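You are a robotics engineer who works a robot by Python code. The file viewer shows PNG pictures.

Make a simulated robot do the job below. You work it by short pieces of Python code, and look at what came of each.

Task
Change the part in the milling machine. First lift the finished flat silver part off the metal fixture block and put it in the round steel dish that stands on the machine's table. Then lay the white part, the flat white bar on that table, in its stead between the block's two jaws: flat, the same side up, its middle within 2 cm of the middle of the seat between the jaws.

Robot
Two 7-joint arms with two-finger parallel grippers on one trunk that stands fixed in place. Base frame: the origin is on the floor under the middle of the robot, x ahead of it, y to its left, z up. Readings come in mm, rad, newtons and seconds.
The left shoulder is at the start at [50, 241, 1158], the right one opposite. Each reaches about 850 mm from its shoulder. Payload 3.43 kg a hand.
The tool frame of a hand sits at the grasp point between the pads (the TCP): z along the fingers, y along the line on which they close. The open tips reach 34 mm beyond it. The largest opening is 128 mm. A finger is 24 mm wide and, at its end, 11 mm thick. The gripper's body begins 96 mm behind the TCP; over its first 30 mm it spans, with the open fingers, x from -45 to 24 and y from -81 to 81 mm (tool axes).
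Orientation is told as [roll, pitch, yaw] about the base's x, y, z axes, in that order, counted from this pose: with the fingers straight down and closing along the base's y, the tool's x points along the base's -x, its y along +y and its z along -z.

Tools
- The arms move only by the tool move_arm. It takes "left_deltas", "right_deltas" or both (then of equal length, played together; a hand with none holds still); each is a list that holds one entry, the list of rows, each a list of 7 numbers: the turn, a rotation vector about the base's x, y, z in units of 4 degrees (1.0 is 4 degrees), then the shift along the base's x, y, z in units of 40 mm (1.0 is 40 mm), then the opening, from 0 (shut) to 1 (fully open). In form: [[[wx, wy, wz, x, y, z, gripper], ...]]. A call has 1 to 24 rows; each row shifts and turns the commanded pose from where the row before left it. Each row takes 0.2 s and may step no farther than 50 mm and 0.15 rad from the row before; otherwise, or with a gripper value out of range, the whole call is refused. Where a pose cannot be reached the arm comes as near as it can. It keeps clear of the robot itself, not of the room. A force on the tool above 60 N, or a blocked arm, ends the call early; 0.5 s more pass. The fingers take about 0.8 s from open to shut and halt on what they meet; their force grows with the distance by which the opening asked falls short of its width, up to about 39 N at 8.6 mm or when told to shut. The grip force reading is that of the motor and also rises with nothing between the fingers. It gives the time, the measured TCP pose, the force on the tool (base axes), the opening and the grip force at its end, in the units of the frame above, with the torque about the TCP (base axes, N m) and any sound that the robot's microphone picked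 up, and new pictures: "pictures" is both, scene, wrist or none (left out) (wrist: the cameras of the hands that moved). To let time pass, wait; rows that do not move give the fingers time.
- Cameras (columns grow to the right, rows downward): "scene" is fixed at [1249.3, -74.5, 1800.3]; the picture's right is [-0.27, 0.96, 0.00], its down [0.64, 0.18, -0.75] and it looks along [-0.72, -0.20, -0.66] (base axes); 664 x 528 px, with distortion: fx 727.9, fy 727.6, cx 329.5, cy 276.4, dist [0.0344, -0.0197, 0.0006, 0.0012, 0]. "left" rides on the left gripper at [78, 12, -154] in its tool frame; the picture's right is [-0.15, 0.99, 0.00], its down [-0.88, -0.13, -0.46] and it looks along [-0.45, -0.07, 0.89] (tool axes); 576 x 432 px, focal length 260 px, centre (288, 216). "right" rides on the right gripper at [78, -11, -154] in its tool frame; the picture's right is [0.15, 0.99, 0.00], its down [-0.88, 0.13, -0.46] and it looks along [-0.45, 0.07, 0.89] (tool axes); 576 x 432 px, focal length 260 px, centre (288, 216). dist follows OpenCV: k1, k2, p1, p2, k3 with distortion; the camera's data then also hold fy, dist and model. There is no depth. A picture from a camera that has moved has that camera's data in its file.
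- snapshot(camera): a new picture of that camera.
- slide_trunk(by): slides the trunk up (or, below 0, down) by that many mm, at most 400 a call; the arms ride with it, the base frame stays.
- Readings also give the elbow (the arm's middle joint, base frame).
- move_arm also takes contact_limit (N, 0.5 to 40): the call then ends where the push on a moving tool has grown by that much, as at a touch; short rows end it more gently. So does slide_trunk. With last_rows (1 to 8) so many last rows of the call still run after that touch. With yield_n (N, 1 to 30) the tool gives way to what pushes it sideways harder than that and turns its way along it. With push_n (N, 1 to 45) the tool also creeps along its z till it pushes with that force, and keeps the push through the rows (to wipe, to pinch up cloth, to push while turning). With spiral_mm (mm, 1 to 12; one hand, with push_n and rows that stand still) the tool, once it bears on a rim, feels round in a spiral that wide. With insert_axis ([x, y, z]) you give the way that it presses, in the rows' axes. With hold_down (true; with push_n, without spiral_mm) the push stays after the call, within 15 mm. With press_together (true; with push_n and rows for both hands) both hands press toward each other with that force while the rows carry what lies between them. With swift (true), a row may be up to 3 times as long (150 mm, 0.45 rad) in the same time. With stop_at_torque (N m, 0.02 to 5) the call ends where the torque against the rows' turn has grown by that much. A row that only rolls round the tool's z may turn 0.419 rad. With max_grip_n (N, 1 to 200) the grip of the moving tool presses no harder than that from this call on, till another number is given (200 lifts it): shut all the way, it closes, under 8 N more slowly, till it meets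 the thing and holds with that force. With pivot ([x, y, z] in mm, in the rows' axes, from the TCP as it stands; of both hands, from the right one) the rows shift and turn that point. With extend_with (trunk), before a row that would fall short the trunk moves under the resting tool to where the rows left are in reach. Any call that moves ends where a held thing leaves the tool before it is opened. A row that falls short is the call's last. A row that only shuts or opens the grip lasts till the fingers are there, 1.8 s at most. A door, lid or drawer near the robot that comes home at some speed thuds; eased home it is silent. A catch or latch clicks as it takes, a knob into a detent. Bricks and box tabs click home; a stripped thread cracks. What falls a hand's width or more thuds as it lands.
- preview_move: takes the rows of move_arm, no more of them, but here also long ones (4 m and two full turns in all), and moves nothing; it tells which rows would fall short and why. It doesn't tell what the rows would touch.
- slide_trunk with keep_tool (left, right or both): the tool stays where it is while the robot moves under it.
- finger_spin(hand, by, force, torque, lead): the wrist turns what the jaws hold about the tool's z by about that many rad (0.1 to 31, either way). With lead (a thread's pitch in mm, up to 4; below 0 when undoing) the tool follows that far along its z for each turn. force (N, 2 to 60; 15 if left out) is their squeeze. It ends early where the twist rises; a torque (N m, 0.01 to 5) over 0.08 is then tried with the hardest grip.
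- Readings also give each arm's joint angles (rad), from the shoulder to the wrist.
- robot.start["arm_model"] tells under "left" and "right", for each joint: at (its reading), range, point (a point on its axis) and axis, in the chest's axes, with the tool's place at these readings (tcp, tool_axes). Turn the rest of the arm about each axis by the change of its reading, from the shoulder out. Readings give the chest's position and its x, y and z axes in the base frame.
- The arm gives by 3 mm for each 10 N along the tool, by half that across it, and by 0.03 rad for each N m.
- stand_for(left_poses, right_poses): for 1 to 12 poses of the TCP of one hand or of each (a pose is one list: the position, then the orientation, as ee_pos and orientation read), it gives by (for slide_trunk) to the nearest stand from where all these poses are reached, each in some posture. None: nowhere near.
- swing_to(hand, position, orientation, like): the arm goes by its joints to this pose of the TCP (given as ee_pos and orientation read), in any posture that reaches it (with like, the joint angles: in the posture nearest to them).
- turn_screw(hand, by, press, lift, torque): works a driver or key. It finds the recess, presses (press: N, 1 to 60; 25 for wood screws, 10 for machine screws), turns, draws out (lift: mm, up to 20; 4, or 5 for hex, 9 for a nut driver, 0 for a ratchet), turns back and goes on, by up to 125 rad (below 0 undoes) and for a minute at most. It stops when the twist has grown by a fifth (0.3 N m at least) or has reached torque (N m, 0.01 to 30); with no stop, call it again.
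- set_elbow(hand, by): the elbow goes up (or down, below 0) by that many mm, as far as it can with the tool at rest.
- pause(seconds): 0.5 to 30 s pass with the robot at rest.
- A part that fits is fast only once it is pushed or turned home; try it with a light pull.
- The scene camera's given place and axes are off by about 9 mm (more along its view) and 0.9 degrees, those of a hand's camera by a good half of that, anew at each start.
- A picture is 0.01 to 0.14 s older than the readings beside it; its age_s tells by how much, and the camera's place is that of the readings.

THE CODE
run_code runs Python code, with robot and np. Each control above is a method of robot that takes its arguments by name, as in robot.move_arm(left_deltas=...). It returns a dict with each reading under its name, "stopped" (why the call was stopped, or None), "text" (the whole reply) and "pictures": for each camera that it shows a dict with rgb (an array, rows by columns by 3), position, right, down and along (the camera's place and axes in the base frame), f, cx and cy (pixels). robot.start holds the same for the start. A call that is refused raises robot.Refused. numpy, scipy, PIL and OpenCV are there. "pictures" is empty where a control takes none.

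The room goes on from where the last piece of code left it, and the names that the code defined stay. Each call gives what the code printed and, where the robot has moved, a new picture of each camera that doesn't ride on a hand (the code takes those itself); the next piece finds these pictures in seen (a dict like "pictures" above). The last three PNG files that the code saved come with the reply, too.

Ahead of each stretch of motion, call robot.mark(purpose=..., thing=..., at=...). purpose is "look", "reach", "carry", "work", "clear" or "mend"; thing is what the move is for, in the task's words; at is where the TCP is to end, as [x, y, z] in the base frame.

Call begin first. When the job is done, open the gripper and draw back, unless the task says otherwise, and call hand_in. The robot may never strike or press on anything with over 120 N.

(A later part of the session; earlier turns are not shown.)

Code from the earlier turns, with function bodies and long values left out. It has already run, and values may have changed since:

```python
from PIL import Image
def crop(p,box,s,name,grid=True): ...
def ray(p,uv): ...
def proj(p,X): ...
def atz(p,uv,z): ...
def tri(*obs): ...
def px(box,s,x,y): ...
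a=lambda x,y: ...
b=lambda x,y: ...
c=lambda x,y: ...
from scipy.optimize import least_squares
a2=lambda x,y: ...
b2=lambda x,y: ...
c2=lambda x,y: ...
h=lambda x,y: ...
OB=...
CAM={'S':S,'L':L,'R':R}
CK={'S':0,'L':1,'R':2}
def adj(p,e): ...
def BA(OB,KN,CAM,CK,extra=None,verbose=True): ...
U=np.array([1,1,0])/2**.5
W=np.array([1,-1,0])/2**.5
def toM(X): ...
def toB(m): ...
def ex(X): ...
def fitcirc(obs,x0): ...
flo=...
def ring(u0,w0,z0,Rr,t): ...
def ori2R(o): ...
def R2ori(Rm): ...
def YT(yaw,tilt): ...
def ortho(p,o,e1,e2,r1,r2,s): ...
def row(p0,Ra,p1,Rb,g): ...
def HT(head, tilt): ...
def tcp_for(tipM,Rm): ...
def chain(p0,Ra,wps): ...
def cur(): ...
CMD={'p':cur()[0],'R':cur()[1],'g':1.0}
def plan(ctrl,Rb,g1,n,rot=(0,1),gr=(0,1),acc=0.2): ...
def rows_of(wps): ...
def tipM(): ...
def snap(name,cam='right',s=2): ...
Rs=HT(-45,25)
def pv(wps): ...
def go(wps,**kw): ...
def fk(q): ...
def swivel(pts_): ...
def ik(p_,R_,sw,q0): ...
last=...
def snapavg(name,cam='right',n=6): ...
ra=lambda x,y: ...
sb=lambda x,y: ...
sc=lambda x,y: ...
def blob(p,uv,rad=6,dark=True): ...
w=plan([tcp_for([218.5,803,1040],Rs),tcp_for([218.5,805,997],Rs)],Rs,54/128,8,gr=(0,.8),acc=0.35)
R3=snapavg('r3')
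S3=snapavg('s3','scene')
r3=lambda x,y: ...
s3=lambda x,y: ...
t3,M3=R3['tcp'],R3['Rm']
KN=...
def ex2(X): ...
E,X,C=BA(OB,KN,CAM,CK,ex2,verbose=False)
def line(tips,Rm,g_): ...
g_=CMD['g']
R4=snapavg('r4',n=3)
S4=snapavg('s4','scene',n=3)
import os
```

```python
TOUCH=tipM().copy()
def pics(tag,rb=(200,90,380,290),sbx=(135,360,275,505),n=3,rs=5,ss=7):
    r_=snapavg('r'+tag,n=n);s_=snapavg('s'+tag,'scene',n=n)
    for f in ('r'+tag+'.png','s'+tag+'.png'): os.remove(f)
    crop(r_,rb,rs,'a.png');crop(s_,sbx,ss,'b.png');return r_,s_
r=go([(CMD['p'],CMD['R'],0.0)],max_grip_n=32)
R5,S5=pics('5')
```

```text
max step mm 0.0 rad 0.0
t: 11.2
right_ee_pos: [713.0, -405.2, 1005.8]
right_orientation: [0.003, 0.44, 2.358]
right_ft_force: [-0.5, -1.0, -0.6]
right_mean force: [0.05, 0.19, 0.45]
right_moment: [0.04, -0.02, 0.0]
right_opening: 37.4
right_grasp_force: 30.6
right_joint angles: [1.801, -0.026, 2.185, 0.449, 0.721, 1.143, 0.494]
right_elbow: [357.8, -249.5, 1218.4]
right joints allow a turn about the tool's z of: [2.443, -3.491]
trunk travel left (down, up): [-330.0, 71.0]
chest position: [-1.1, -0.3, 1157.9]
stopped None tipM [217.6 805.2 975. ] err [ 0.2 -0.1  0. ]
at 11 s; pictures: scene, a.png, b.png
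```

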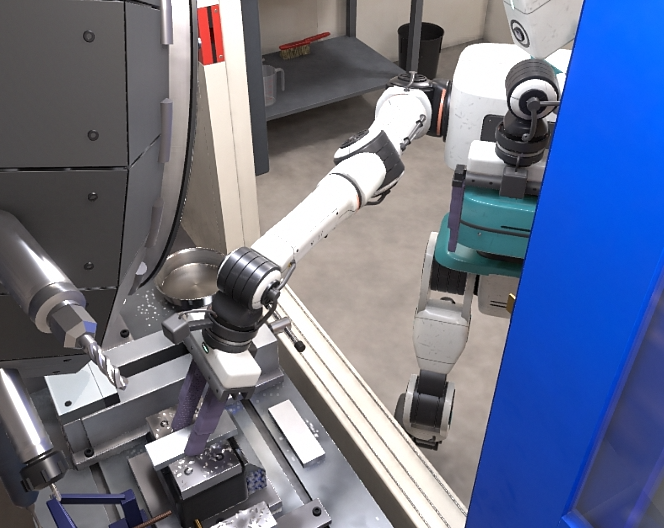

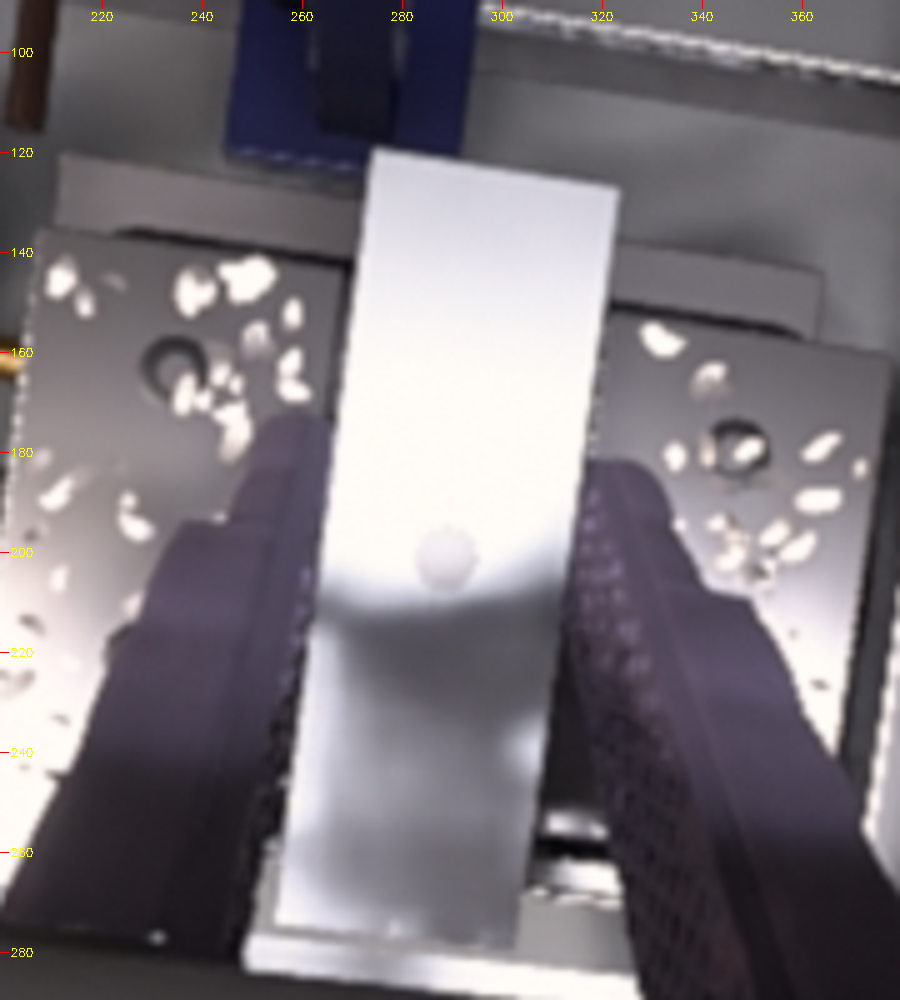

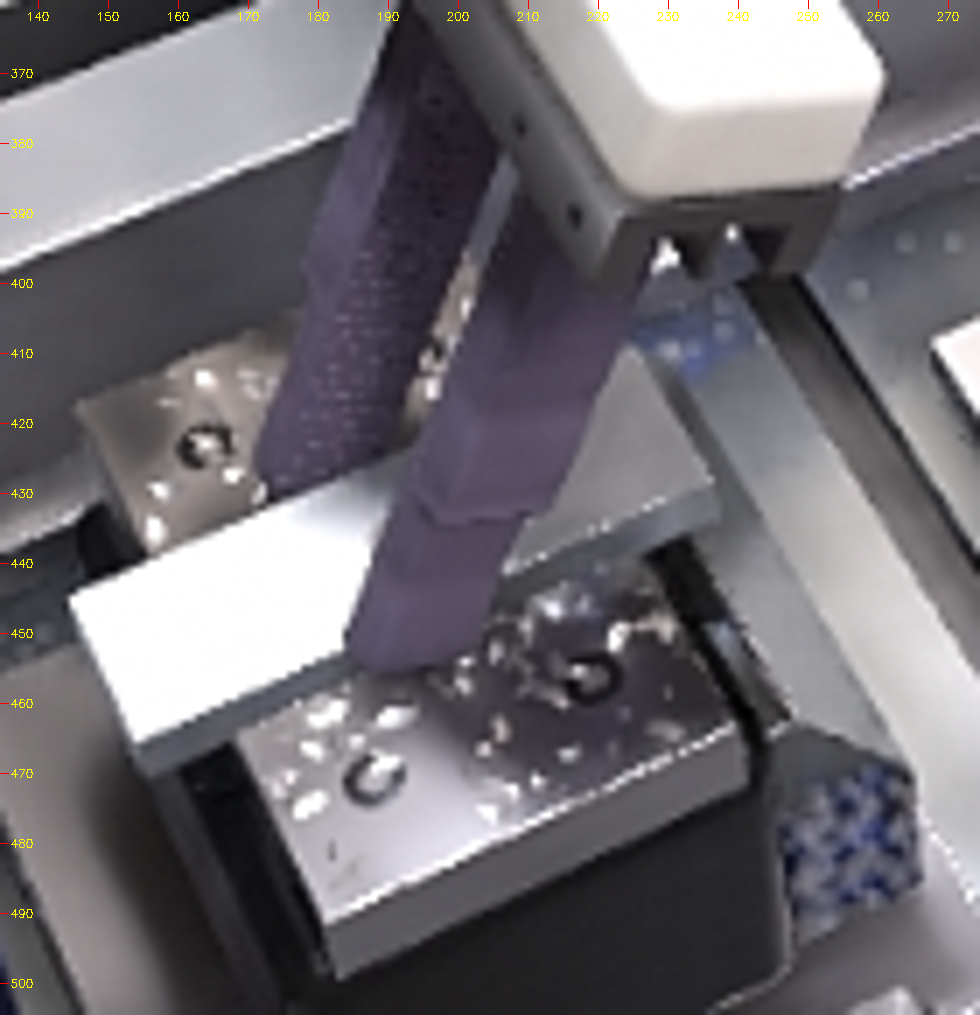

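```python
GRIP=(cur()[0].copy(),cur()[1].copy())
robot.mark(purpose='carry',thing='finished flat silver part',at=[float(x) for x in tcp_for([-191,645,881],HT(-65,25))])
r=go(line([[217.6,805.2,z] for z in (977,981,987,993,997)],Rs,0.0),contact_limit=15)
R6,S6=pics('6')
Image.fromarray(np.vstack([np.hstack([ortho(C[k],np.array([0,0,z]),U,W,(-280,-100),(550,730),2.5) for k in('S','R','R1')]) for z in (869,900)])).save('c.png')
```

```text
max step mm 6.0 rad 0.004
t: 12.7
right_ee_pos: [715.0, -405.6, 1026.8]
right_orientation: [-0.006, 0.443, 2.355]
right_ft_force: [0.5, -0.4, -2.3]
right_moment: [-0.02, 0.03, -0.02]
right_opening: 37.4
right_grasp_force: 30.1
right_joint angles: [1.826, -0.012, 2.175, 0.415, 0.723, 1.183, 0.499]
right_elbow: [354.7, -254.4, 1224.7]
right joints allow a turn about the tool's z of: [2.443, -3.491]
trunk travel left (down, up): [-330.0, 71.0]
chest position: [-1.0, -0.5, 1157.9]
stopped None tipM [219.  807.  996.1] err [ 1.9 -0.3 -1. ]
at 13 s; pictures: scene, a.png, b.png, c.png
```

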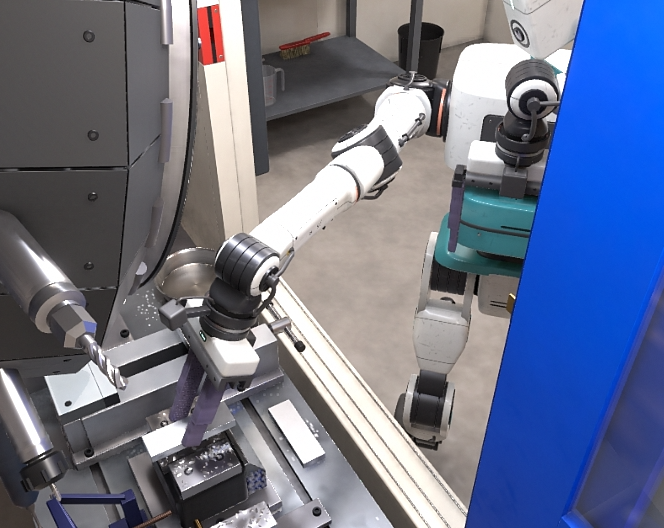

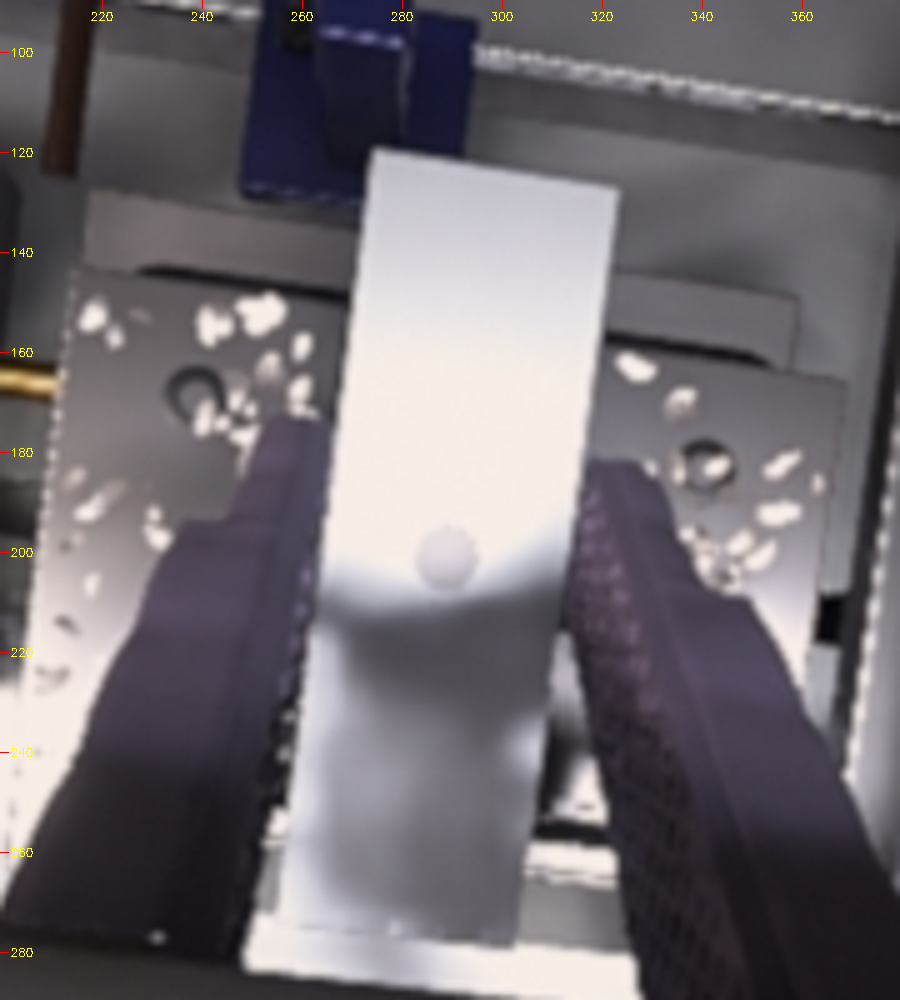

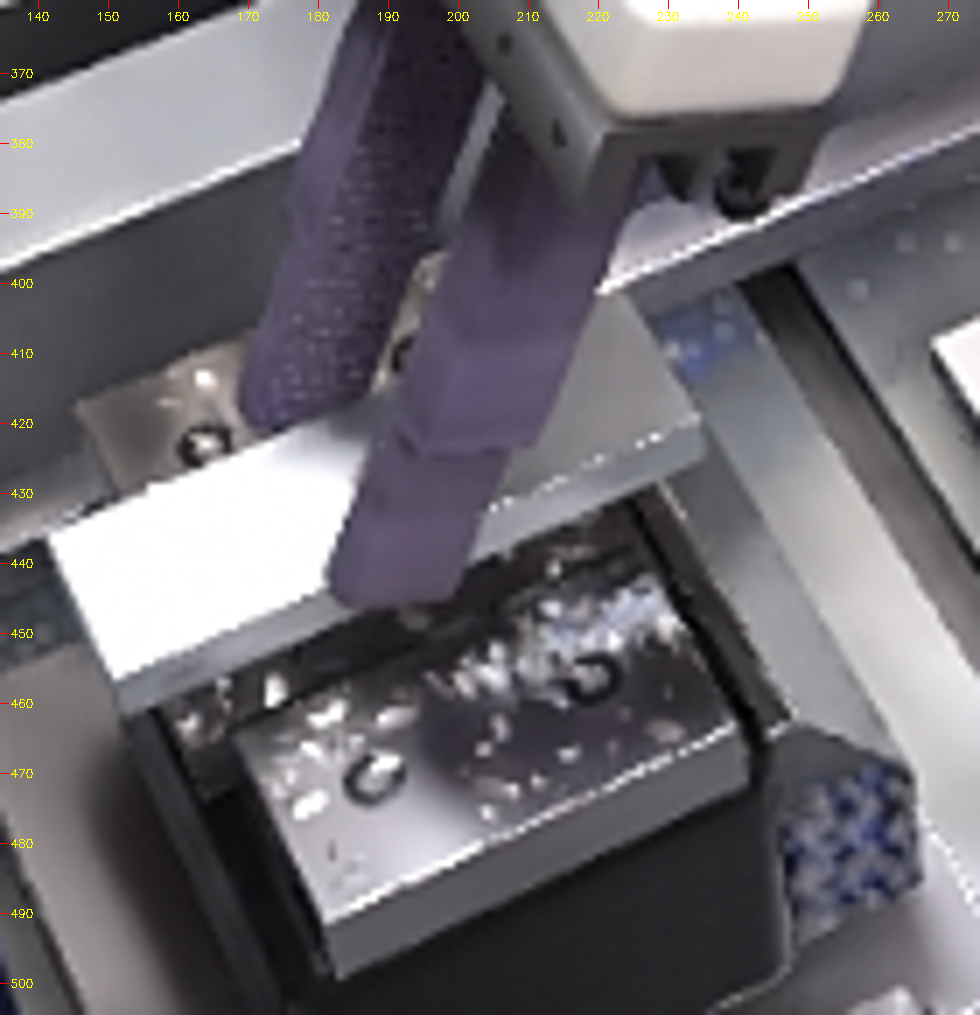

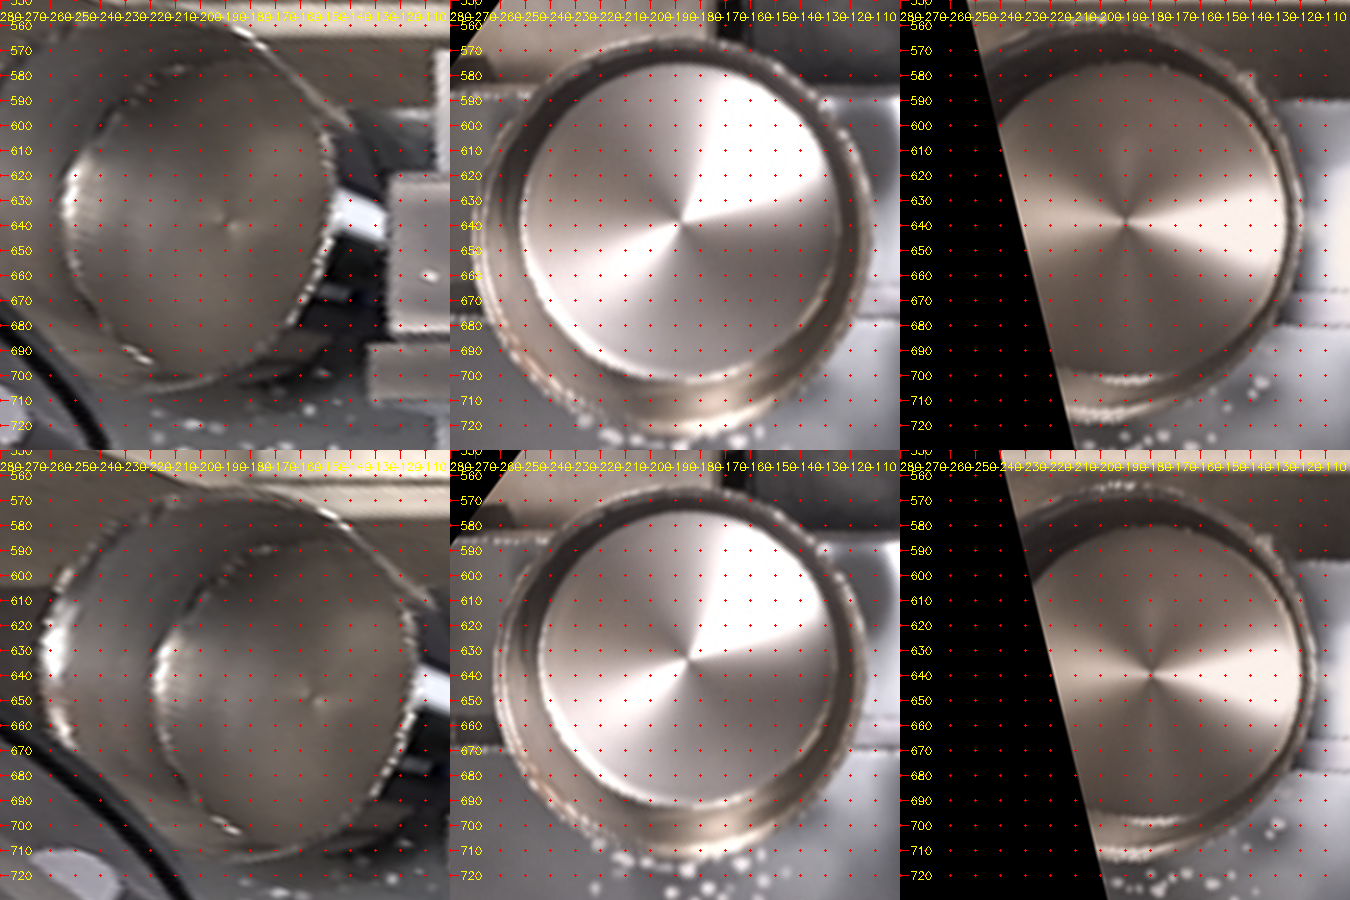

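```python
pc_t=GRIP[1].T@(toB([217.8,798.6,975.6])-GRIP[0]); print('part top centre in tool',pc_t)
print('post',toM(atz(C['R1'],h(975,14),792)),toM(atz(C['S'],a2(915,165),792)),toM(atz(C['S'],a2(725,228),792)))
q0=np.array(last['right_joint angles']);print('swivel',swivel(fk(q0)[2]))
for hd in (-45,-55,-65):
    Rd=HT(hd,25.2)
    for sw in (35,50,70):
        q=q0
        for z in (1020,880):
            q,c_=ik(tcp_for([-190,645,z],Rd),Rd,sw,q);f_=fk(q);print(hd,sw,z,q.round(2).tolist(),round(c_,1),f_[2][3],toM(f_[2][5]))
Rd=HT(-55,25.2)
pD=toB([-188.7,638.8,925])-Rd@pc_t
w=plan([tcp_for([160,770,1035],Rs),pD+[0,0,150],pD],Rd,0.0,18,acc=0.28)
for p_,R_,_ in w: print(toM(p_+R_@pc_t)-[0,0,12],end=' ')
print(pv(w));rows_of(w)
print(pv(w+[(pD-[0,0,50],Rd,0)]))
```

```text
part top centre in tool [-5.7 -0.2 30.7]
post [-299.4  455.3  792. ] [-298.   452.4  792. ] [-299.8  516.4  792. ]
swivel 53.75211399271312
-45 35 1020 [2.54, -0.04, 1.91, 2.07, 1.16, 0.75, -1.1] 0.0 [ 230.2 -246.6 1410.2] [-190.   530.1 1264.3]
-45 35 880 [2.29, 0.18, 2.13, 2.13, 1.83, 0.6, -1.68] 0.0 [ 282.4 -314.6 1349.5] [-190.   530.1 1124.3]
-45 50 1020 [2.33, -0.1, 1.76, 2.07, 1.35, 0.97, -1.19] 0.0 [ 277.6 -229.5 1367.9] [-190.   530.1 1264.3]
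-45 50 880 [2.1, 0.07, 2.02, 2.13, 1.88, 0.83, -1.58] 0.0 [ 319.9 -282.  1304.5] [-190.   530.1 1124.3]
-45 70 1020 [2.03, -0.12, 1.53, 2.07, 1.54, 1.27, -1.23] 0.0 [ 326.7 -223.  1295.8] [-190.   530.1 1264.3]
-45 70 880 [1.82, -0.04, 1.85, 2.13, 1.97, 1.12, -1.45] 0.0 [ 351.6 -249.7 1227.6] [-190.   530.1 1124.3]
-55 35 1020 [2.54, -0.08, 1.96, 2.07, 1.07, 0.67, -0.82] 0.0 [ 229.8 -234.9 1410.4] [-170.1  531.9 1264.3]
-55 35 880 [2.29, 0.14, 2.17, 2.13, 1.84, 0.5, -1.47] 0.0 [ 286.3 -299.8 1349.8] [-170.1  531.9 1124.3]
-55 50 1020 [2.33, -0.15, 1.8, 2.07, 1.29, 0.88, -0.94] 0.0 [ 276.2 -214.9 1368.1] [-170.1  531.9 1264.3]
-55 50 880 [2.09, 0.02, 2.06, 2.13, 1.87, 0.73, -1.36] 0.0 [ 321.8 -265.  1304.6] [-170.1  531.9 1124.3]
-55 70 1020 [2.03, -0.18, 1.56, 2.07, 1.49, 1.18, -1.0] 0.0 [ 324.9 -205.5 1295.9] [-170.1  531.9 1264.3]
-55 70 880 [1.82, -0.1, 1.87, 2.13, 1.94, 1.02, -1.22] 0.0 [ 351.5 -230.8 1227.7] [-170.1  531.9 1124.3]
-65 35 1020 [2.54, -0.11, 2.01, 2.06, 0.94, 0.61, -0.49] 0.0 [ 230.5 -226.6 1409.6] [-150.7  537.1 1264.3]
-65 35 880 [2.28, 0.1, 2.21, 2.12, 1.76, 0.41, -1.19] 0.0 [ 289.8 -287.1 1348.8] [-150.7  537.  1124.3]
-65 50 1020 [2.34, -0.18, 1.84, 2.06, 1.2, 0.81, -0.66] 0.0 [ 275.2 -204.  1367.4] [-150.7  537.1 1264.3]
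-65 50 880 [2.09, -0.03, 2.08, 2.12, 1.8, 0.63, -1.09] 0.0 [ 323.  -250.5 1303.9] [-150.7  537.  1124.3]
-65 70 1020 [2.04, -0.23, 1.59, 2.06, 1.42, 1.1, -0.75] 0.0 [ 322.9 -191.5 1295.6] [-150.7  537.1 1264.3]
-65 70 880 [1.82, -0.15, 1.88, 2.12, 1.88, 0.93, -0.97] 0.0 [ 350.6 -214.7 1227.3] [-150.7  537.  1124.3]
[215.  796.9 987.3] [205.8 792.1 991.8] [189.7 784.4 997.7] [ 166.4  774.  1004.1] [ 135.7  761.2 1010.4] [ 100.9  747.1 1015.5] [  65.7  733.3 1018.7] [  30.4  719.7 1020.3] [  -5.1  706.3 1019.9] [ -40.5  693.  1017.2] [ -75.7  679.9 1011.8] [-110.2  667.3 1002.5] [-142.9  655.3  987.7] [-168.1  646.2  967.3] [-182.1  641.1  945.8] [-187.4  639.2  927.9] [-188.6  638.8  916.8] [-188.7  638.8  913. ] every row is in reach
max step mm 37.8 rad 0.013
every row is in reach
at 13 s; pictures: scene
```

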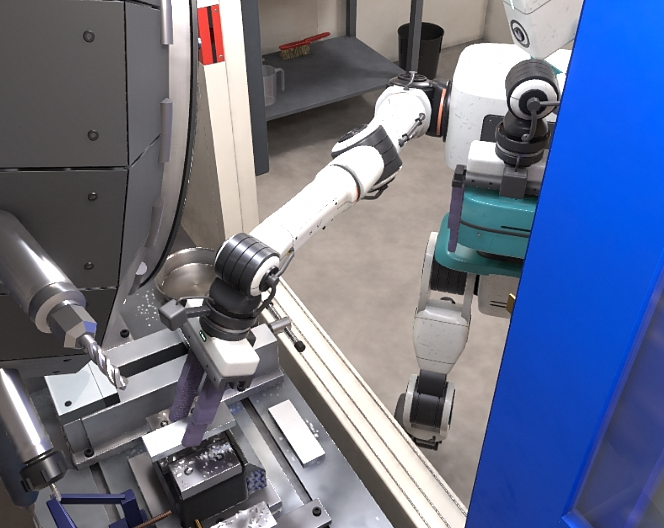

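```python
robot.mark(purpose='carry',thing='finished flat silver part',at=[float(x) for x in pD-[0,0,45]])
r=go(w)
R7,S7=pics('7',rb=(180,90,400,300),sbx=(140,200,280,320))
R7c=adj(R7,E[2])
Image.fromarray(np.hstack([ortho(R7c,np.array([0,0,z]),U,W,(-275,-100),(555,725),4) for z in (868,900)])).save('c.png')
print(toM(cur()[0]+cur()[1]@pc_t))
```

```text
max step mm 37.8 rad 0.013
t: 16.7
right_ee_pos: [314.7, -577.9, 954.8]
right_orientation: [0.002, 0.446, 2.183]
right_ft_force: [0.2, 0.3, -0.9]
right_moment: [-0.01, 0.03, -0.05]
right_opening: 37.4
right_grasp_force: 30.4
right_joint angles: [2.74, 0.319, 2.288, 2.143, 0.864, 0.087, -0.757]
right_elbow: [174.0, -355.6, 1420.3]
right joints allow a turn about the tool's z of: [4.189, -4.363]
trunk travel left (down, up): [-330.0, 71.0]
chest position: [-1.0, -0.6, 1157.6]
stopped None tipM [-188.7  645.6  924.1] err [ 1.2  0.9 -0.4]
[-187.3  639.2  924.6]
at 17 s; pictures: scene, a.png, b.png, c.png
```

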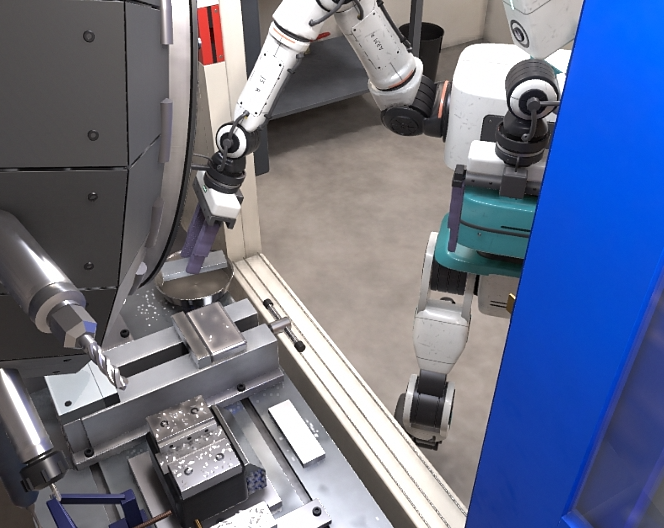

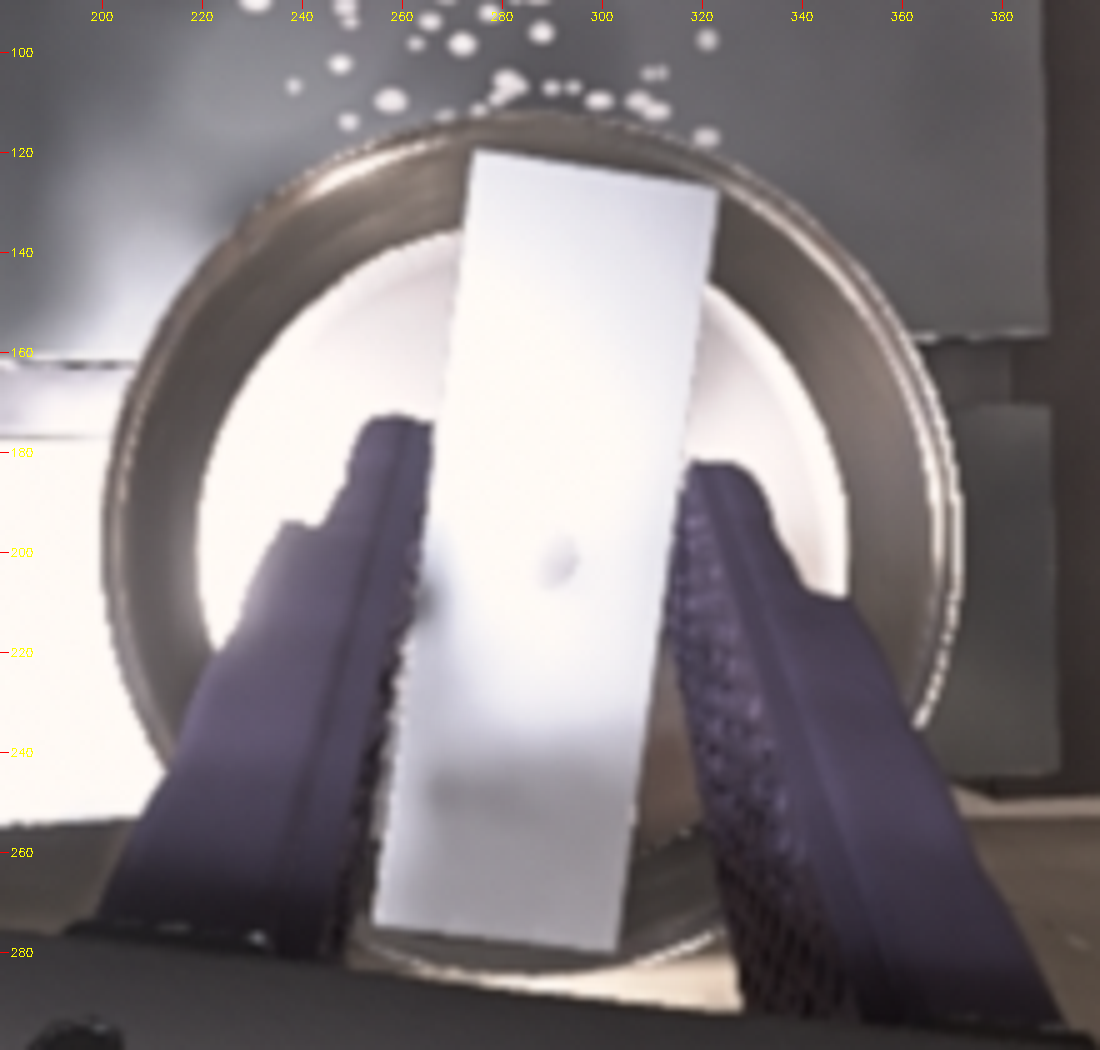

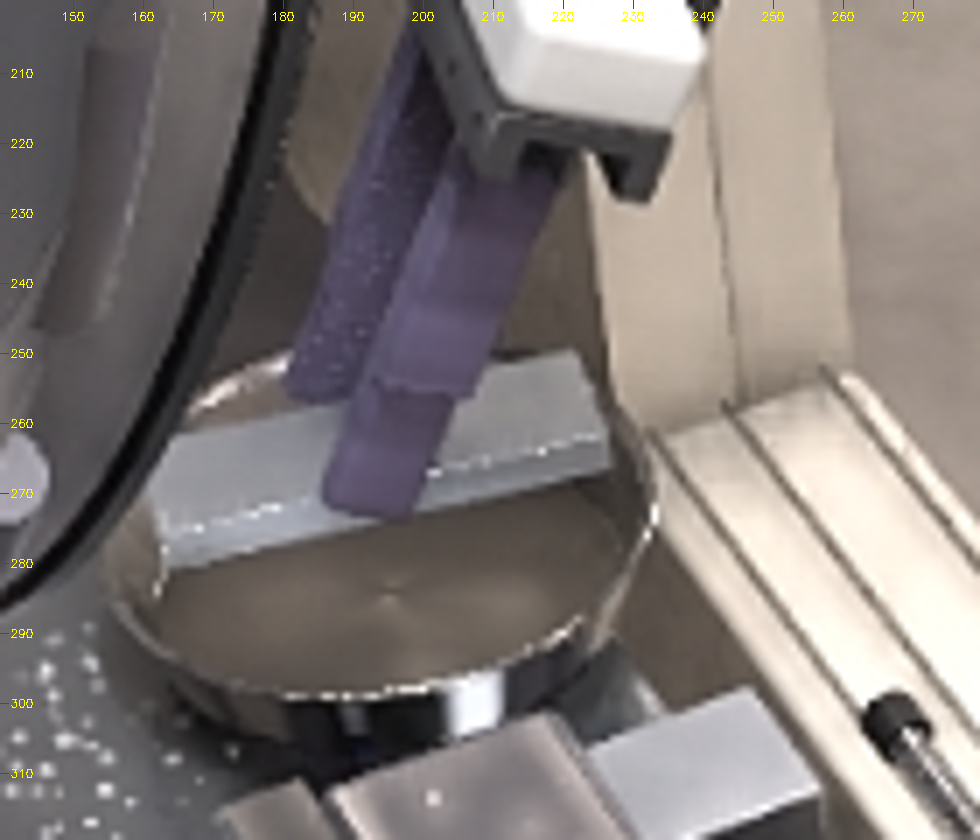

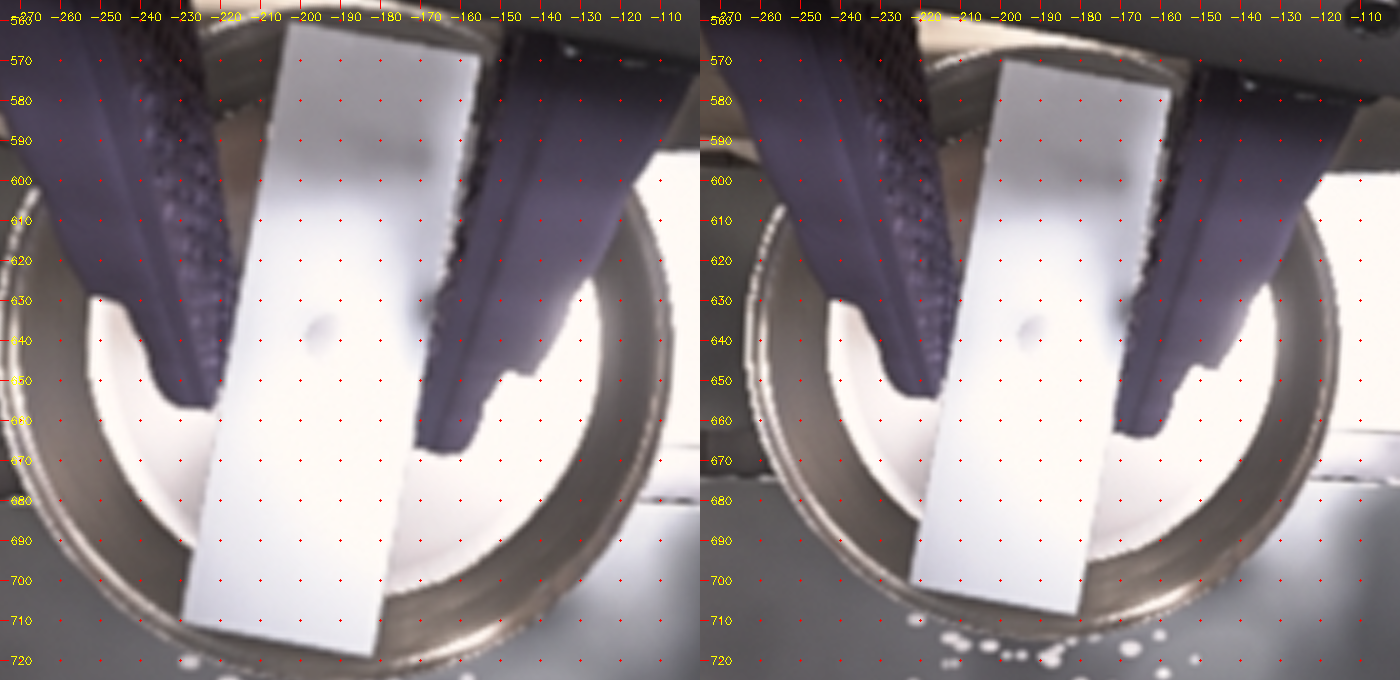

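```python
r7=lambda x,y:px((180,90),5,x,y)
def circ(p,uvs,z):
    Q=np.array([toM(atz(p,uv,z))[:2] for uv in uvs])
    s=least_squares(lambda x:np.linalg.norm(Q-x[:2],axis=1)-x[2],[-189,639,65]);return s.x,np.abs(s.fun).max().round(1)
print('floor',circ(R7c,[r7(*q) for q in [(460,229),(380,250),(290,313),(225,410),(197,540),(211,645),(712,283),(780,350),(830,440),(850,550),(680,836)]],868))
print('rim',circ(R7c,[r7(*q) for q in [(102,540),(160,770),(530,110),(964,545),(925,720),(530,978),(720,935),(350,935),(235,228),(850,250)]],899))
zc=toM(cur()[0]+cur()[1]@pc_t)[2]
Q=np.array([toM(atz(R7c,r7(*q),zc)) for q in [(473,149),(719,188),(615,951),(372,923)]]);print(Q,Q.mean(0))
```

```text
floor (array([-188.9,  641. ,   64.3]), np.float64(0.5))
rim (array([-189.5,  640.6,   74.8]), np.float64(0.5))
[[-180.   700.7  924.6]
 [-217.3  694.   924.6]
 [-196.3  577.2  924.6]
 [-159.   584.   924.6]] [-188.1  639.   924.6]
at 17 s; pictures: none, as the robot has not moved
```

```python
pc=CMD['p']+toB([-0.8,1.4,0])
r=go([(pc-[0,0,d],Rd,0.0) for d in (4,9,14,19,24,29,34,38,41,43,44.2,45.2,46.2,47.2,48.2)],contact_limit=3)
R8,S8=pics('8',rb=(180,90,400,300),sbx=(140,200,280,320))
print(toM(cur()[0]+cur()[1]@pc_t))
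```

```text
max step mm 5.0 rad 0.0
t: 19.0
right_ee_pos: [314.4, -581.3, 921.4]
right_orientation: [0.0, 0.447, 2.181]
right_ft_force: [-1.0, 1.1, -0.5]
right_moment: [-0.06, 0.0, 0.0]
right_opening: 37.4
right_grasp_force: 30.3
right_joint angles: [2.747, 0.468, 2.349, 2.133, 0.831, -0.059, -0.778]
right_elbow: [166.6, -391.2, 1401.9]
right joints allow a turn about the tool's z of: [4.363, -4.712]
trunk travel left (down, up): [-330.0, 71.0]
chest position: [-1.2, -0.3, 1157.5]
stopped in row 9 (right hand): the force on the tool changed by as much as was asked; the commanded pose now lies on the row's line, as far along as the tool got
stopped stopped in row 9 (right hand): the force on the tool changed by as much as was asked; the commanded pose now lies on the row's line, as far along as the tool got tipM [-191.3  647.8  890.7] err [ 0.4 -1.  14.4]
[-189.9  641.4  891.3]
at 19 s; pictures: scene, a.png, b.png
```

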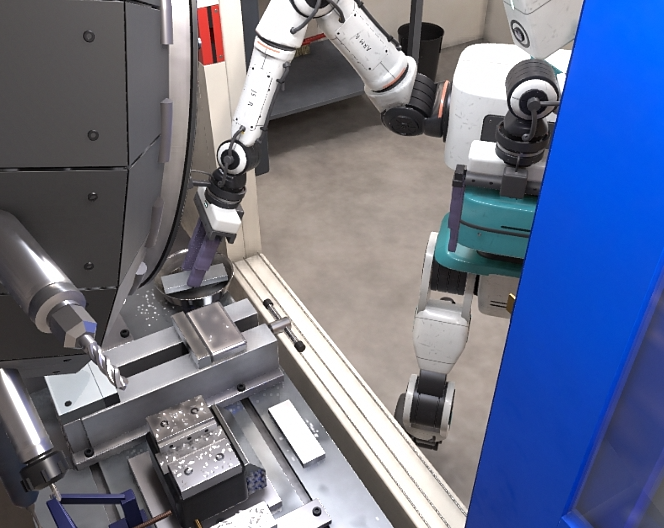

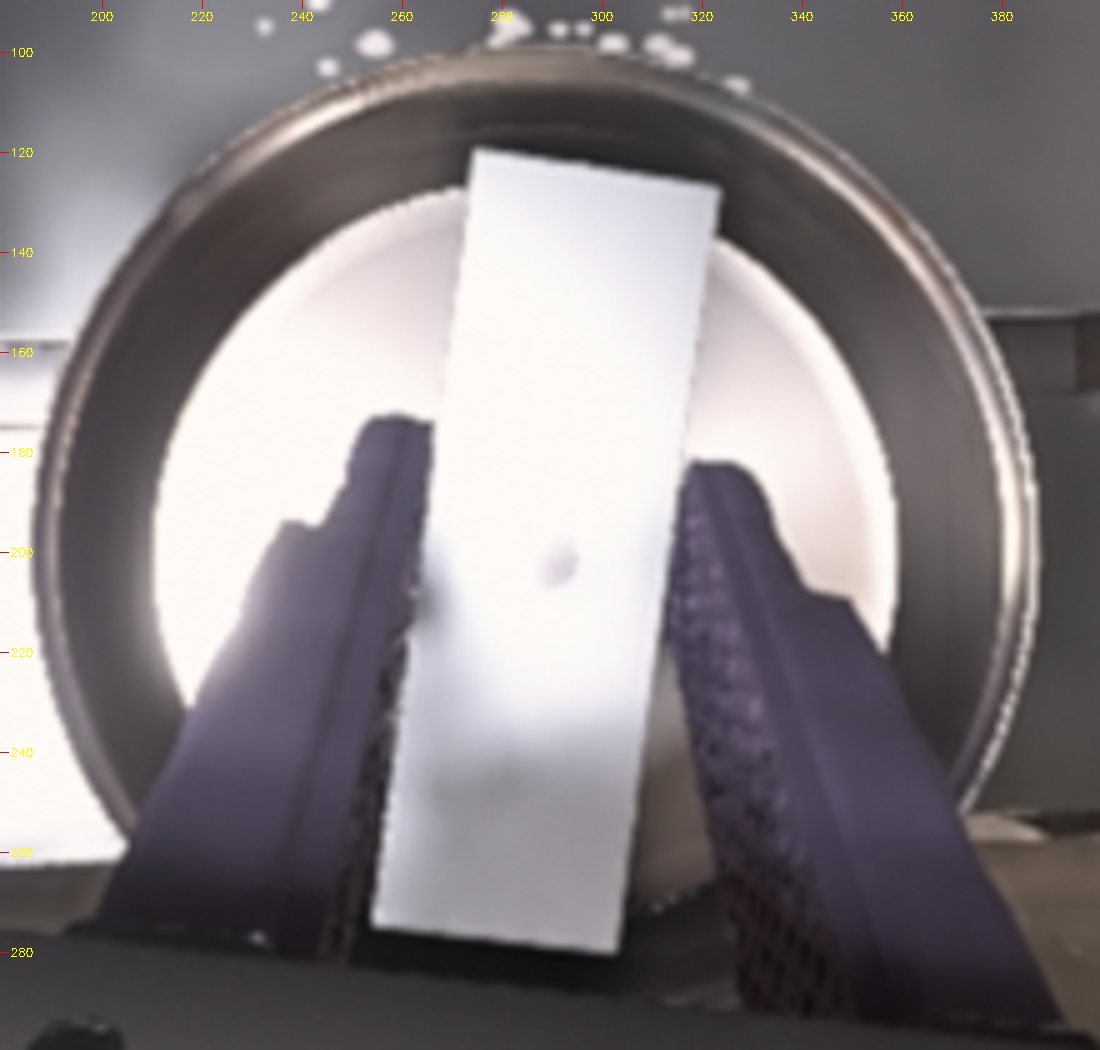

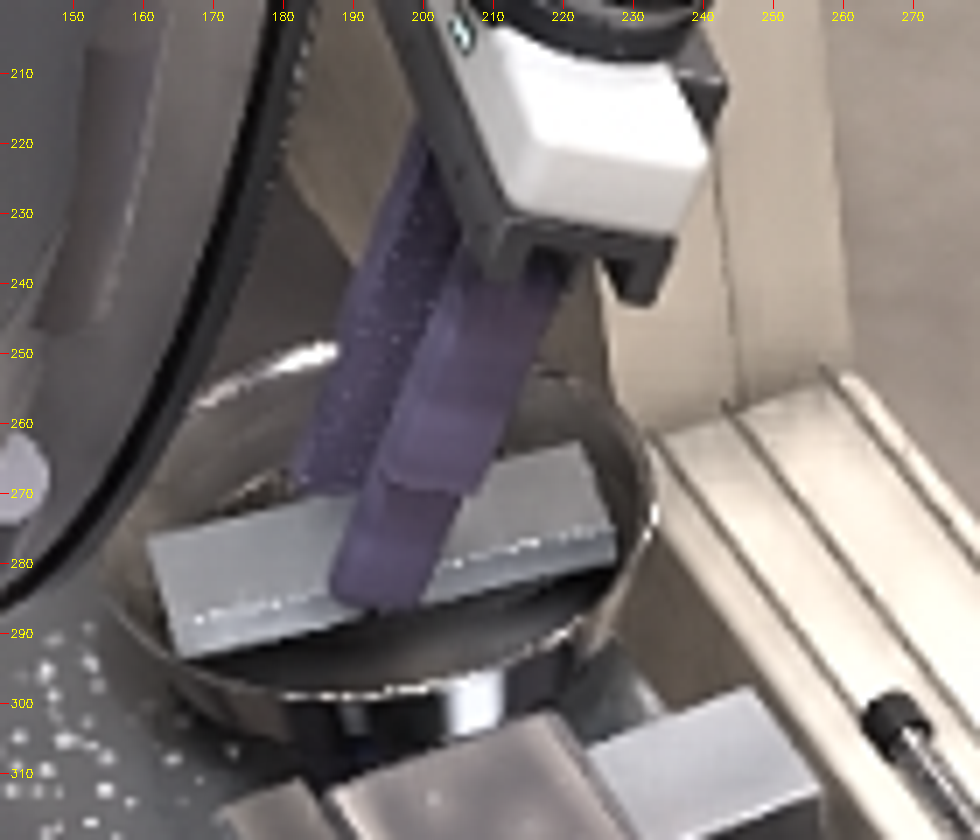

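```python
r=robot.pause(seconds=0.6);print({k:r[k] for k in r if k.startswith('right_') and ('force' in k or 'moment' in k)})
R8c=adj(R8,E[2])
f8=[r7(*q) for q in [(465,186),(380,205),(270,275),(190,385),(153,540),(165,650),(188,710),(717,236),(800,305),(865,410),(898,540),(888,650),(680,895)]]
f7=[r7(*q) for q in [(460,229),(380,250),(290,313),(225,410),(197,540),(211,645),(712,283),(780,350),(830,440),(850,550),(680,836)]]
for z in (860,868,876): print('floor',z,circ(R8c,f8,z),circ(R7c,f7,z),circ(C['R'],[uv for p_,uv in flo[5:]],z))
print('rim',circ(R8c,[r7(*q) for q in [(31,540),(125,840),(530,44),(1040,545),(965,815),(185,187),(880,175)]],899))
zc=toM(cur()[0]+cur()[1]@pc_t)[2]
Q=np.array([toM(atz(R8c,r7(*q),zc)) for q in [(473,148),(722,187),(618,955),(371,926)]]);print(Q,Q.mean(0))
```

```text
{'right_ft_force': [0.9, -1.9, 0.3], 'right_mean force': [0.06, -1.14, 0.08], 'right_moment': [-0.05, 0.02, 0.0], 'right_grasp_force': 30.7}
floor 860 (array([-189.2,  642.7,   66.5]), np.float64(0.6)) (array([-189.4,  641.2,   66.3]), np.float64(0.5)) (array([-188.9,  640.6,   65.2]), np.float64(1.0))
floor 868 (array([-188.7,  642.5,   64.2]), np.float64(0.6)) (array([-188.9,  641. ,   64.3]), np.float64(0.5)) (array([-188.2,  639.2,   64.1]), np.float64(1.0))
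floor 876 (array([-188.2,  642.3,   61.9]), np.float64(0.5)) (array([-188.4,  640.8,   62.3]), np.float64(0.5)) (array([-187.4,  637.9,   63. ]), np.float64(0.9))
rim (array([-189.6,  642.1,   74.8]), np.float64(0.4))
[[-181.3  704.5  891.3]
 [-219.3  697.7  891.3]
 [-197.9  579.5  891.3]
 [-159.9  586.5  891.3]] [-189.6  642.   891.3]
at 20 s; pictures: scene
```

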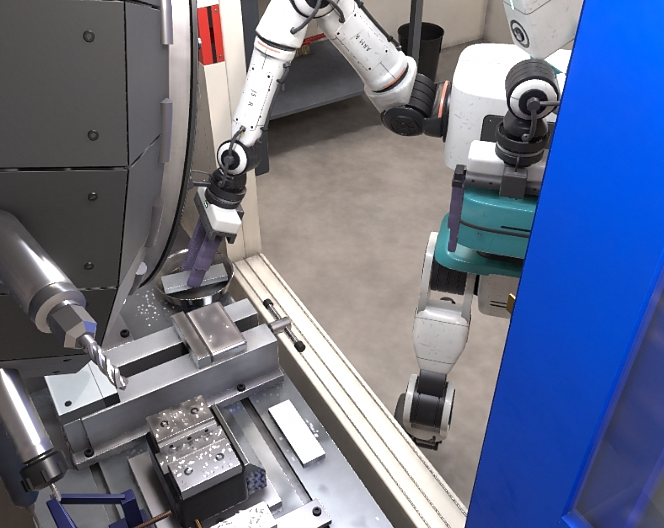

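```python
pc=CMD['p'].copy();Rk=CMD['R']
r=go([(pc-[0,0,d],Rk,0.0) for d in np.cumsum([0.4]*5+[0.8]*13)],contact_limit=3)
R9,S9=pics('9',rb=(180,90,400,300),sbx=(140,200,280,320))
print(toM(cur()[0]+cur()[1]@pc_t))
```

```text
max step mm 0.8 rad 0.0
t: 21.2
right_ee_pos: [314.5, -581.1, 921.4]
right_orientation: [0.0, 0.447, 2.181]
right_ft_force: [0.1, -1.3, 0.0]
right_moment: [-0.09, -0.06, 0.05]
right_opening: 37.4
right_grasp_force: 29.9
right_joint angles: [2.747, 0.466, 2.349, 2.133, 0.829, -0.059, -0.777]
right_elbow: [166.6, -391.2, 1401.9]
right joints allow a turn about the tool's z of: [4.363, -4.712]
trunk travel left (down, up): [-330.0, 71.0]
chest position: [-1.1, -0.4, 1157.5]
stopped in row 6 (right hand): the force on the tool changed by as much as was asked; the commanded pose now lies on the row's line, as far along as the tool got
stopped stopped in row 6 (right hand): the force on the tool changed by as much as was asked; the commanded pose now lies on the row's line, as far along as the tool got tipM [-191.1  647.8  890.7] err [ 0.1  0.2 12.4]
[-189.7  641.3  891.3]
at 21 s; pictures: scene, a.png, b.png
```

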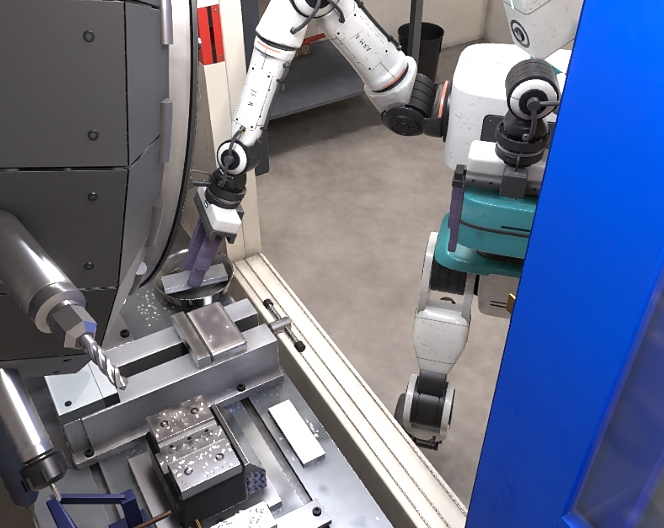

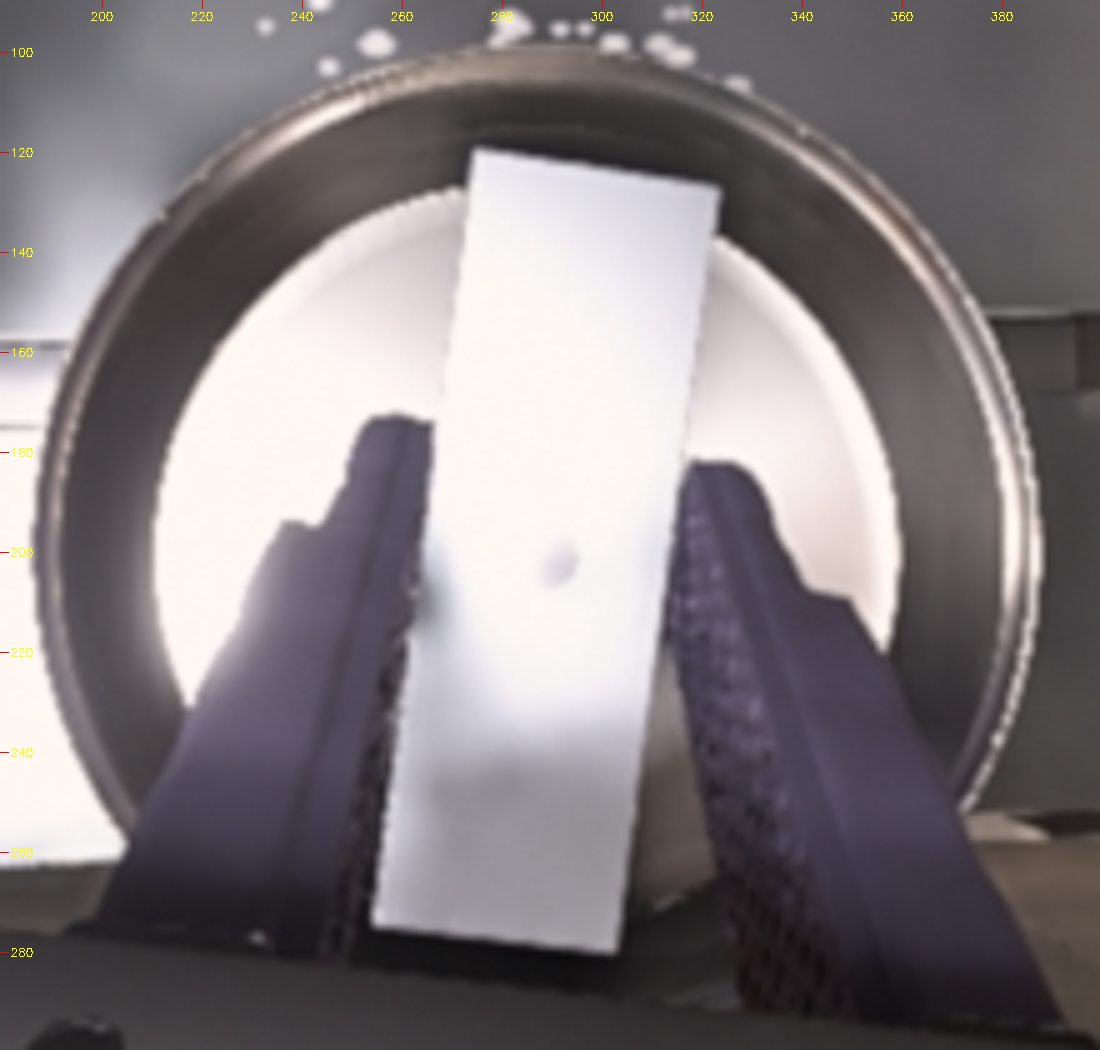

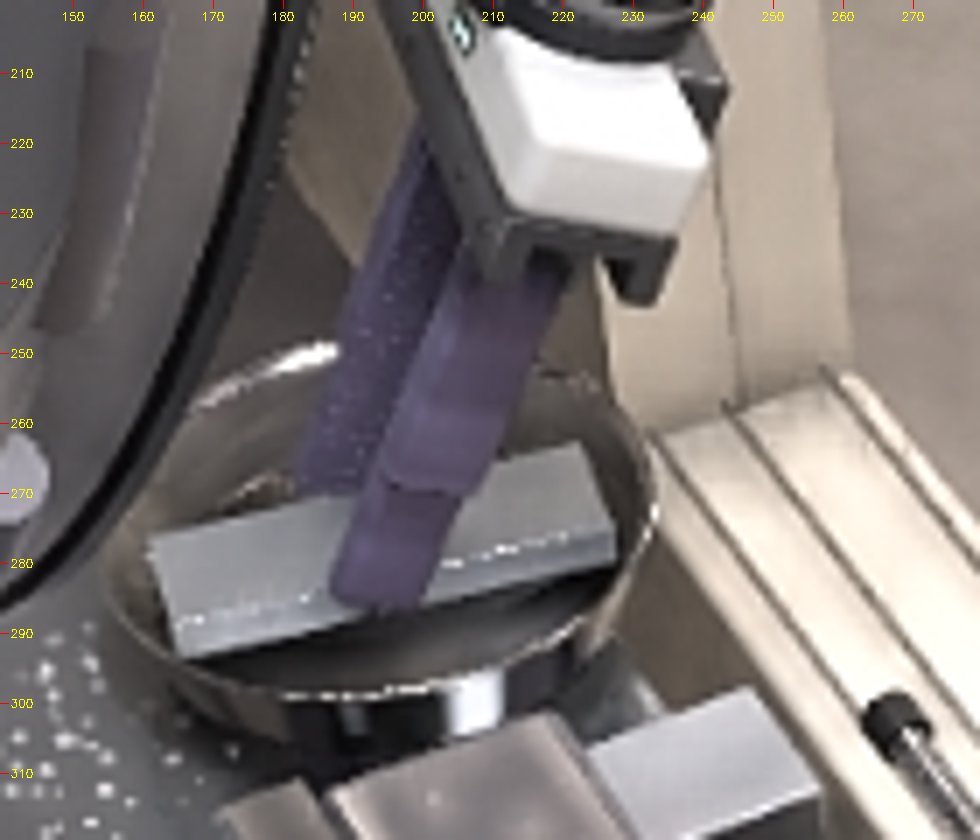

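```python
robot.mark(purpose='clear',thing='finished flat silver part',at=[float(x) for x in CMD['p']])
r=go([(CMD['p'],CMD['R'],56/128)])
R10,S10=pics('10',rb=(180,90,400,300),sbx=(140,200,280,320))
Rw=HT(45,25)
pW=tcp_for([216.5,635.2,897],Rw)
w=plan([CMD['p']+[0,0,150],tcp_for([0,635,1030],Rw),pW+[0,0,175],pW],Rw,56/128,22,rot=(0.1,0.88),acc=0.18)
for p_,R_,_ in w: print(toM(p_+R_[:,2]*34),toM(p_+R_@[-45,0,-96]),round(np.degrees(R2ori(R_)[2])))
print(pv(w));_=rows_of(w)
print(pv(w[1::2]+[(pW-[0,0,28],Rw,.4),(pW+[0,0,110],Rw,.3),(tcp_for([218,805,995],Rs),Rs,.3),(tcp_for([218,805,973],Rs),Rs,.3)]))
```

```text
max step mm 0.0 rad 0.0
t: 22.0
right_ee_pos: [315.3, -579.2, 921.0]
right_orientation: [0.0, 0.447, 2.181]
right_ft_force: [-0.2, -0.3, -0.4]
right_mean force: [0.17, -0.72, 0.35]
right_moment: [0.02, 0.01, 0.05]
right_opening: 56.2
right_grasp_force: 0.1
right_joint angles: [2.749, 0.466, 2.351, 2.138, 0.829, -0.063, -0.777]
right_elbow: [166.6, -391.2, 1401.9]
right joints allow a turn about the tool's z of: [4.363, -4.712]
trunk travel left (down, up): [-330.0, 71.0]
chest position: [-1.1, -0.4, 1157.6]
stopped None tipM [-189.2  647.   890.3] err [ 0.8  1.9 -0.4]
[-191.   647.8  894.5] [-174.2  552.5  992.3] 125
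[-190.4  647.8  905.7] [-173.5  552.5 1003.4] 125
[-187.3  647.8  924.1] [-170.4  552.5 1021.9] 125
[-177.6  647.9  948.4] [-163.2  552.2 1046.2] 127
[-158.1  648.2  972.1] [-155.7  551.5 1069.9] 134
[-133.1  648.3  990.3] [-142.6  552.1 1088.3] 141
[-105.   648.2 1003.8] [-126.3  554.  1101.7] 148
[ -75.3  647.8 1013.4] [-108.   557.1 1111.4] 155
[ -44.9  647.3 1020.1] [ -88.5  561.3 1118.2] 162
[ -14.   646.5 1024.4] [ -67.9  566.7 1122.7] 169
[  16.9  645.5 1026.6] [ -46.4  573.  1124.9] 176
[  47.8  644.4 1026.7] [ -24.   580.3 1125.1] -177
[  78.4  643.1 1024.4] [  -0.7  588.5 1122.9] -169
[ 108.4  641.6 1019.4] [  23.3  597.3 1118. ] -162
[ 137.5  640.1 1011. ] [  47.6  606.7 1109.6] -155
[164.6 638.4 998. ] [  71.3  616.4 1096.7] -148
[187.7 636.7 979.4] [  92.5  626.5 1078.1] -141
[204.5 635.2 955.1] [ 108.8  635.2 1053.9] -135
[213.1 635.2 930.4] [ 117.3  635.2 1029.2] -135
[215.9 635.2 911.9] [ 120.1  635.2 1010.7] -135
[216.5 635.2 900.7] [120.7 635.2 999.5] -135
[216.5 635.2 897. ] [120.8 635.2 995.8] -135
every row is in reach
max step mm 29.6 rad 0.124
every row is in reach
at 22 s; pictures: scene, a.png, b.png
```

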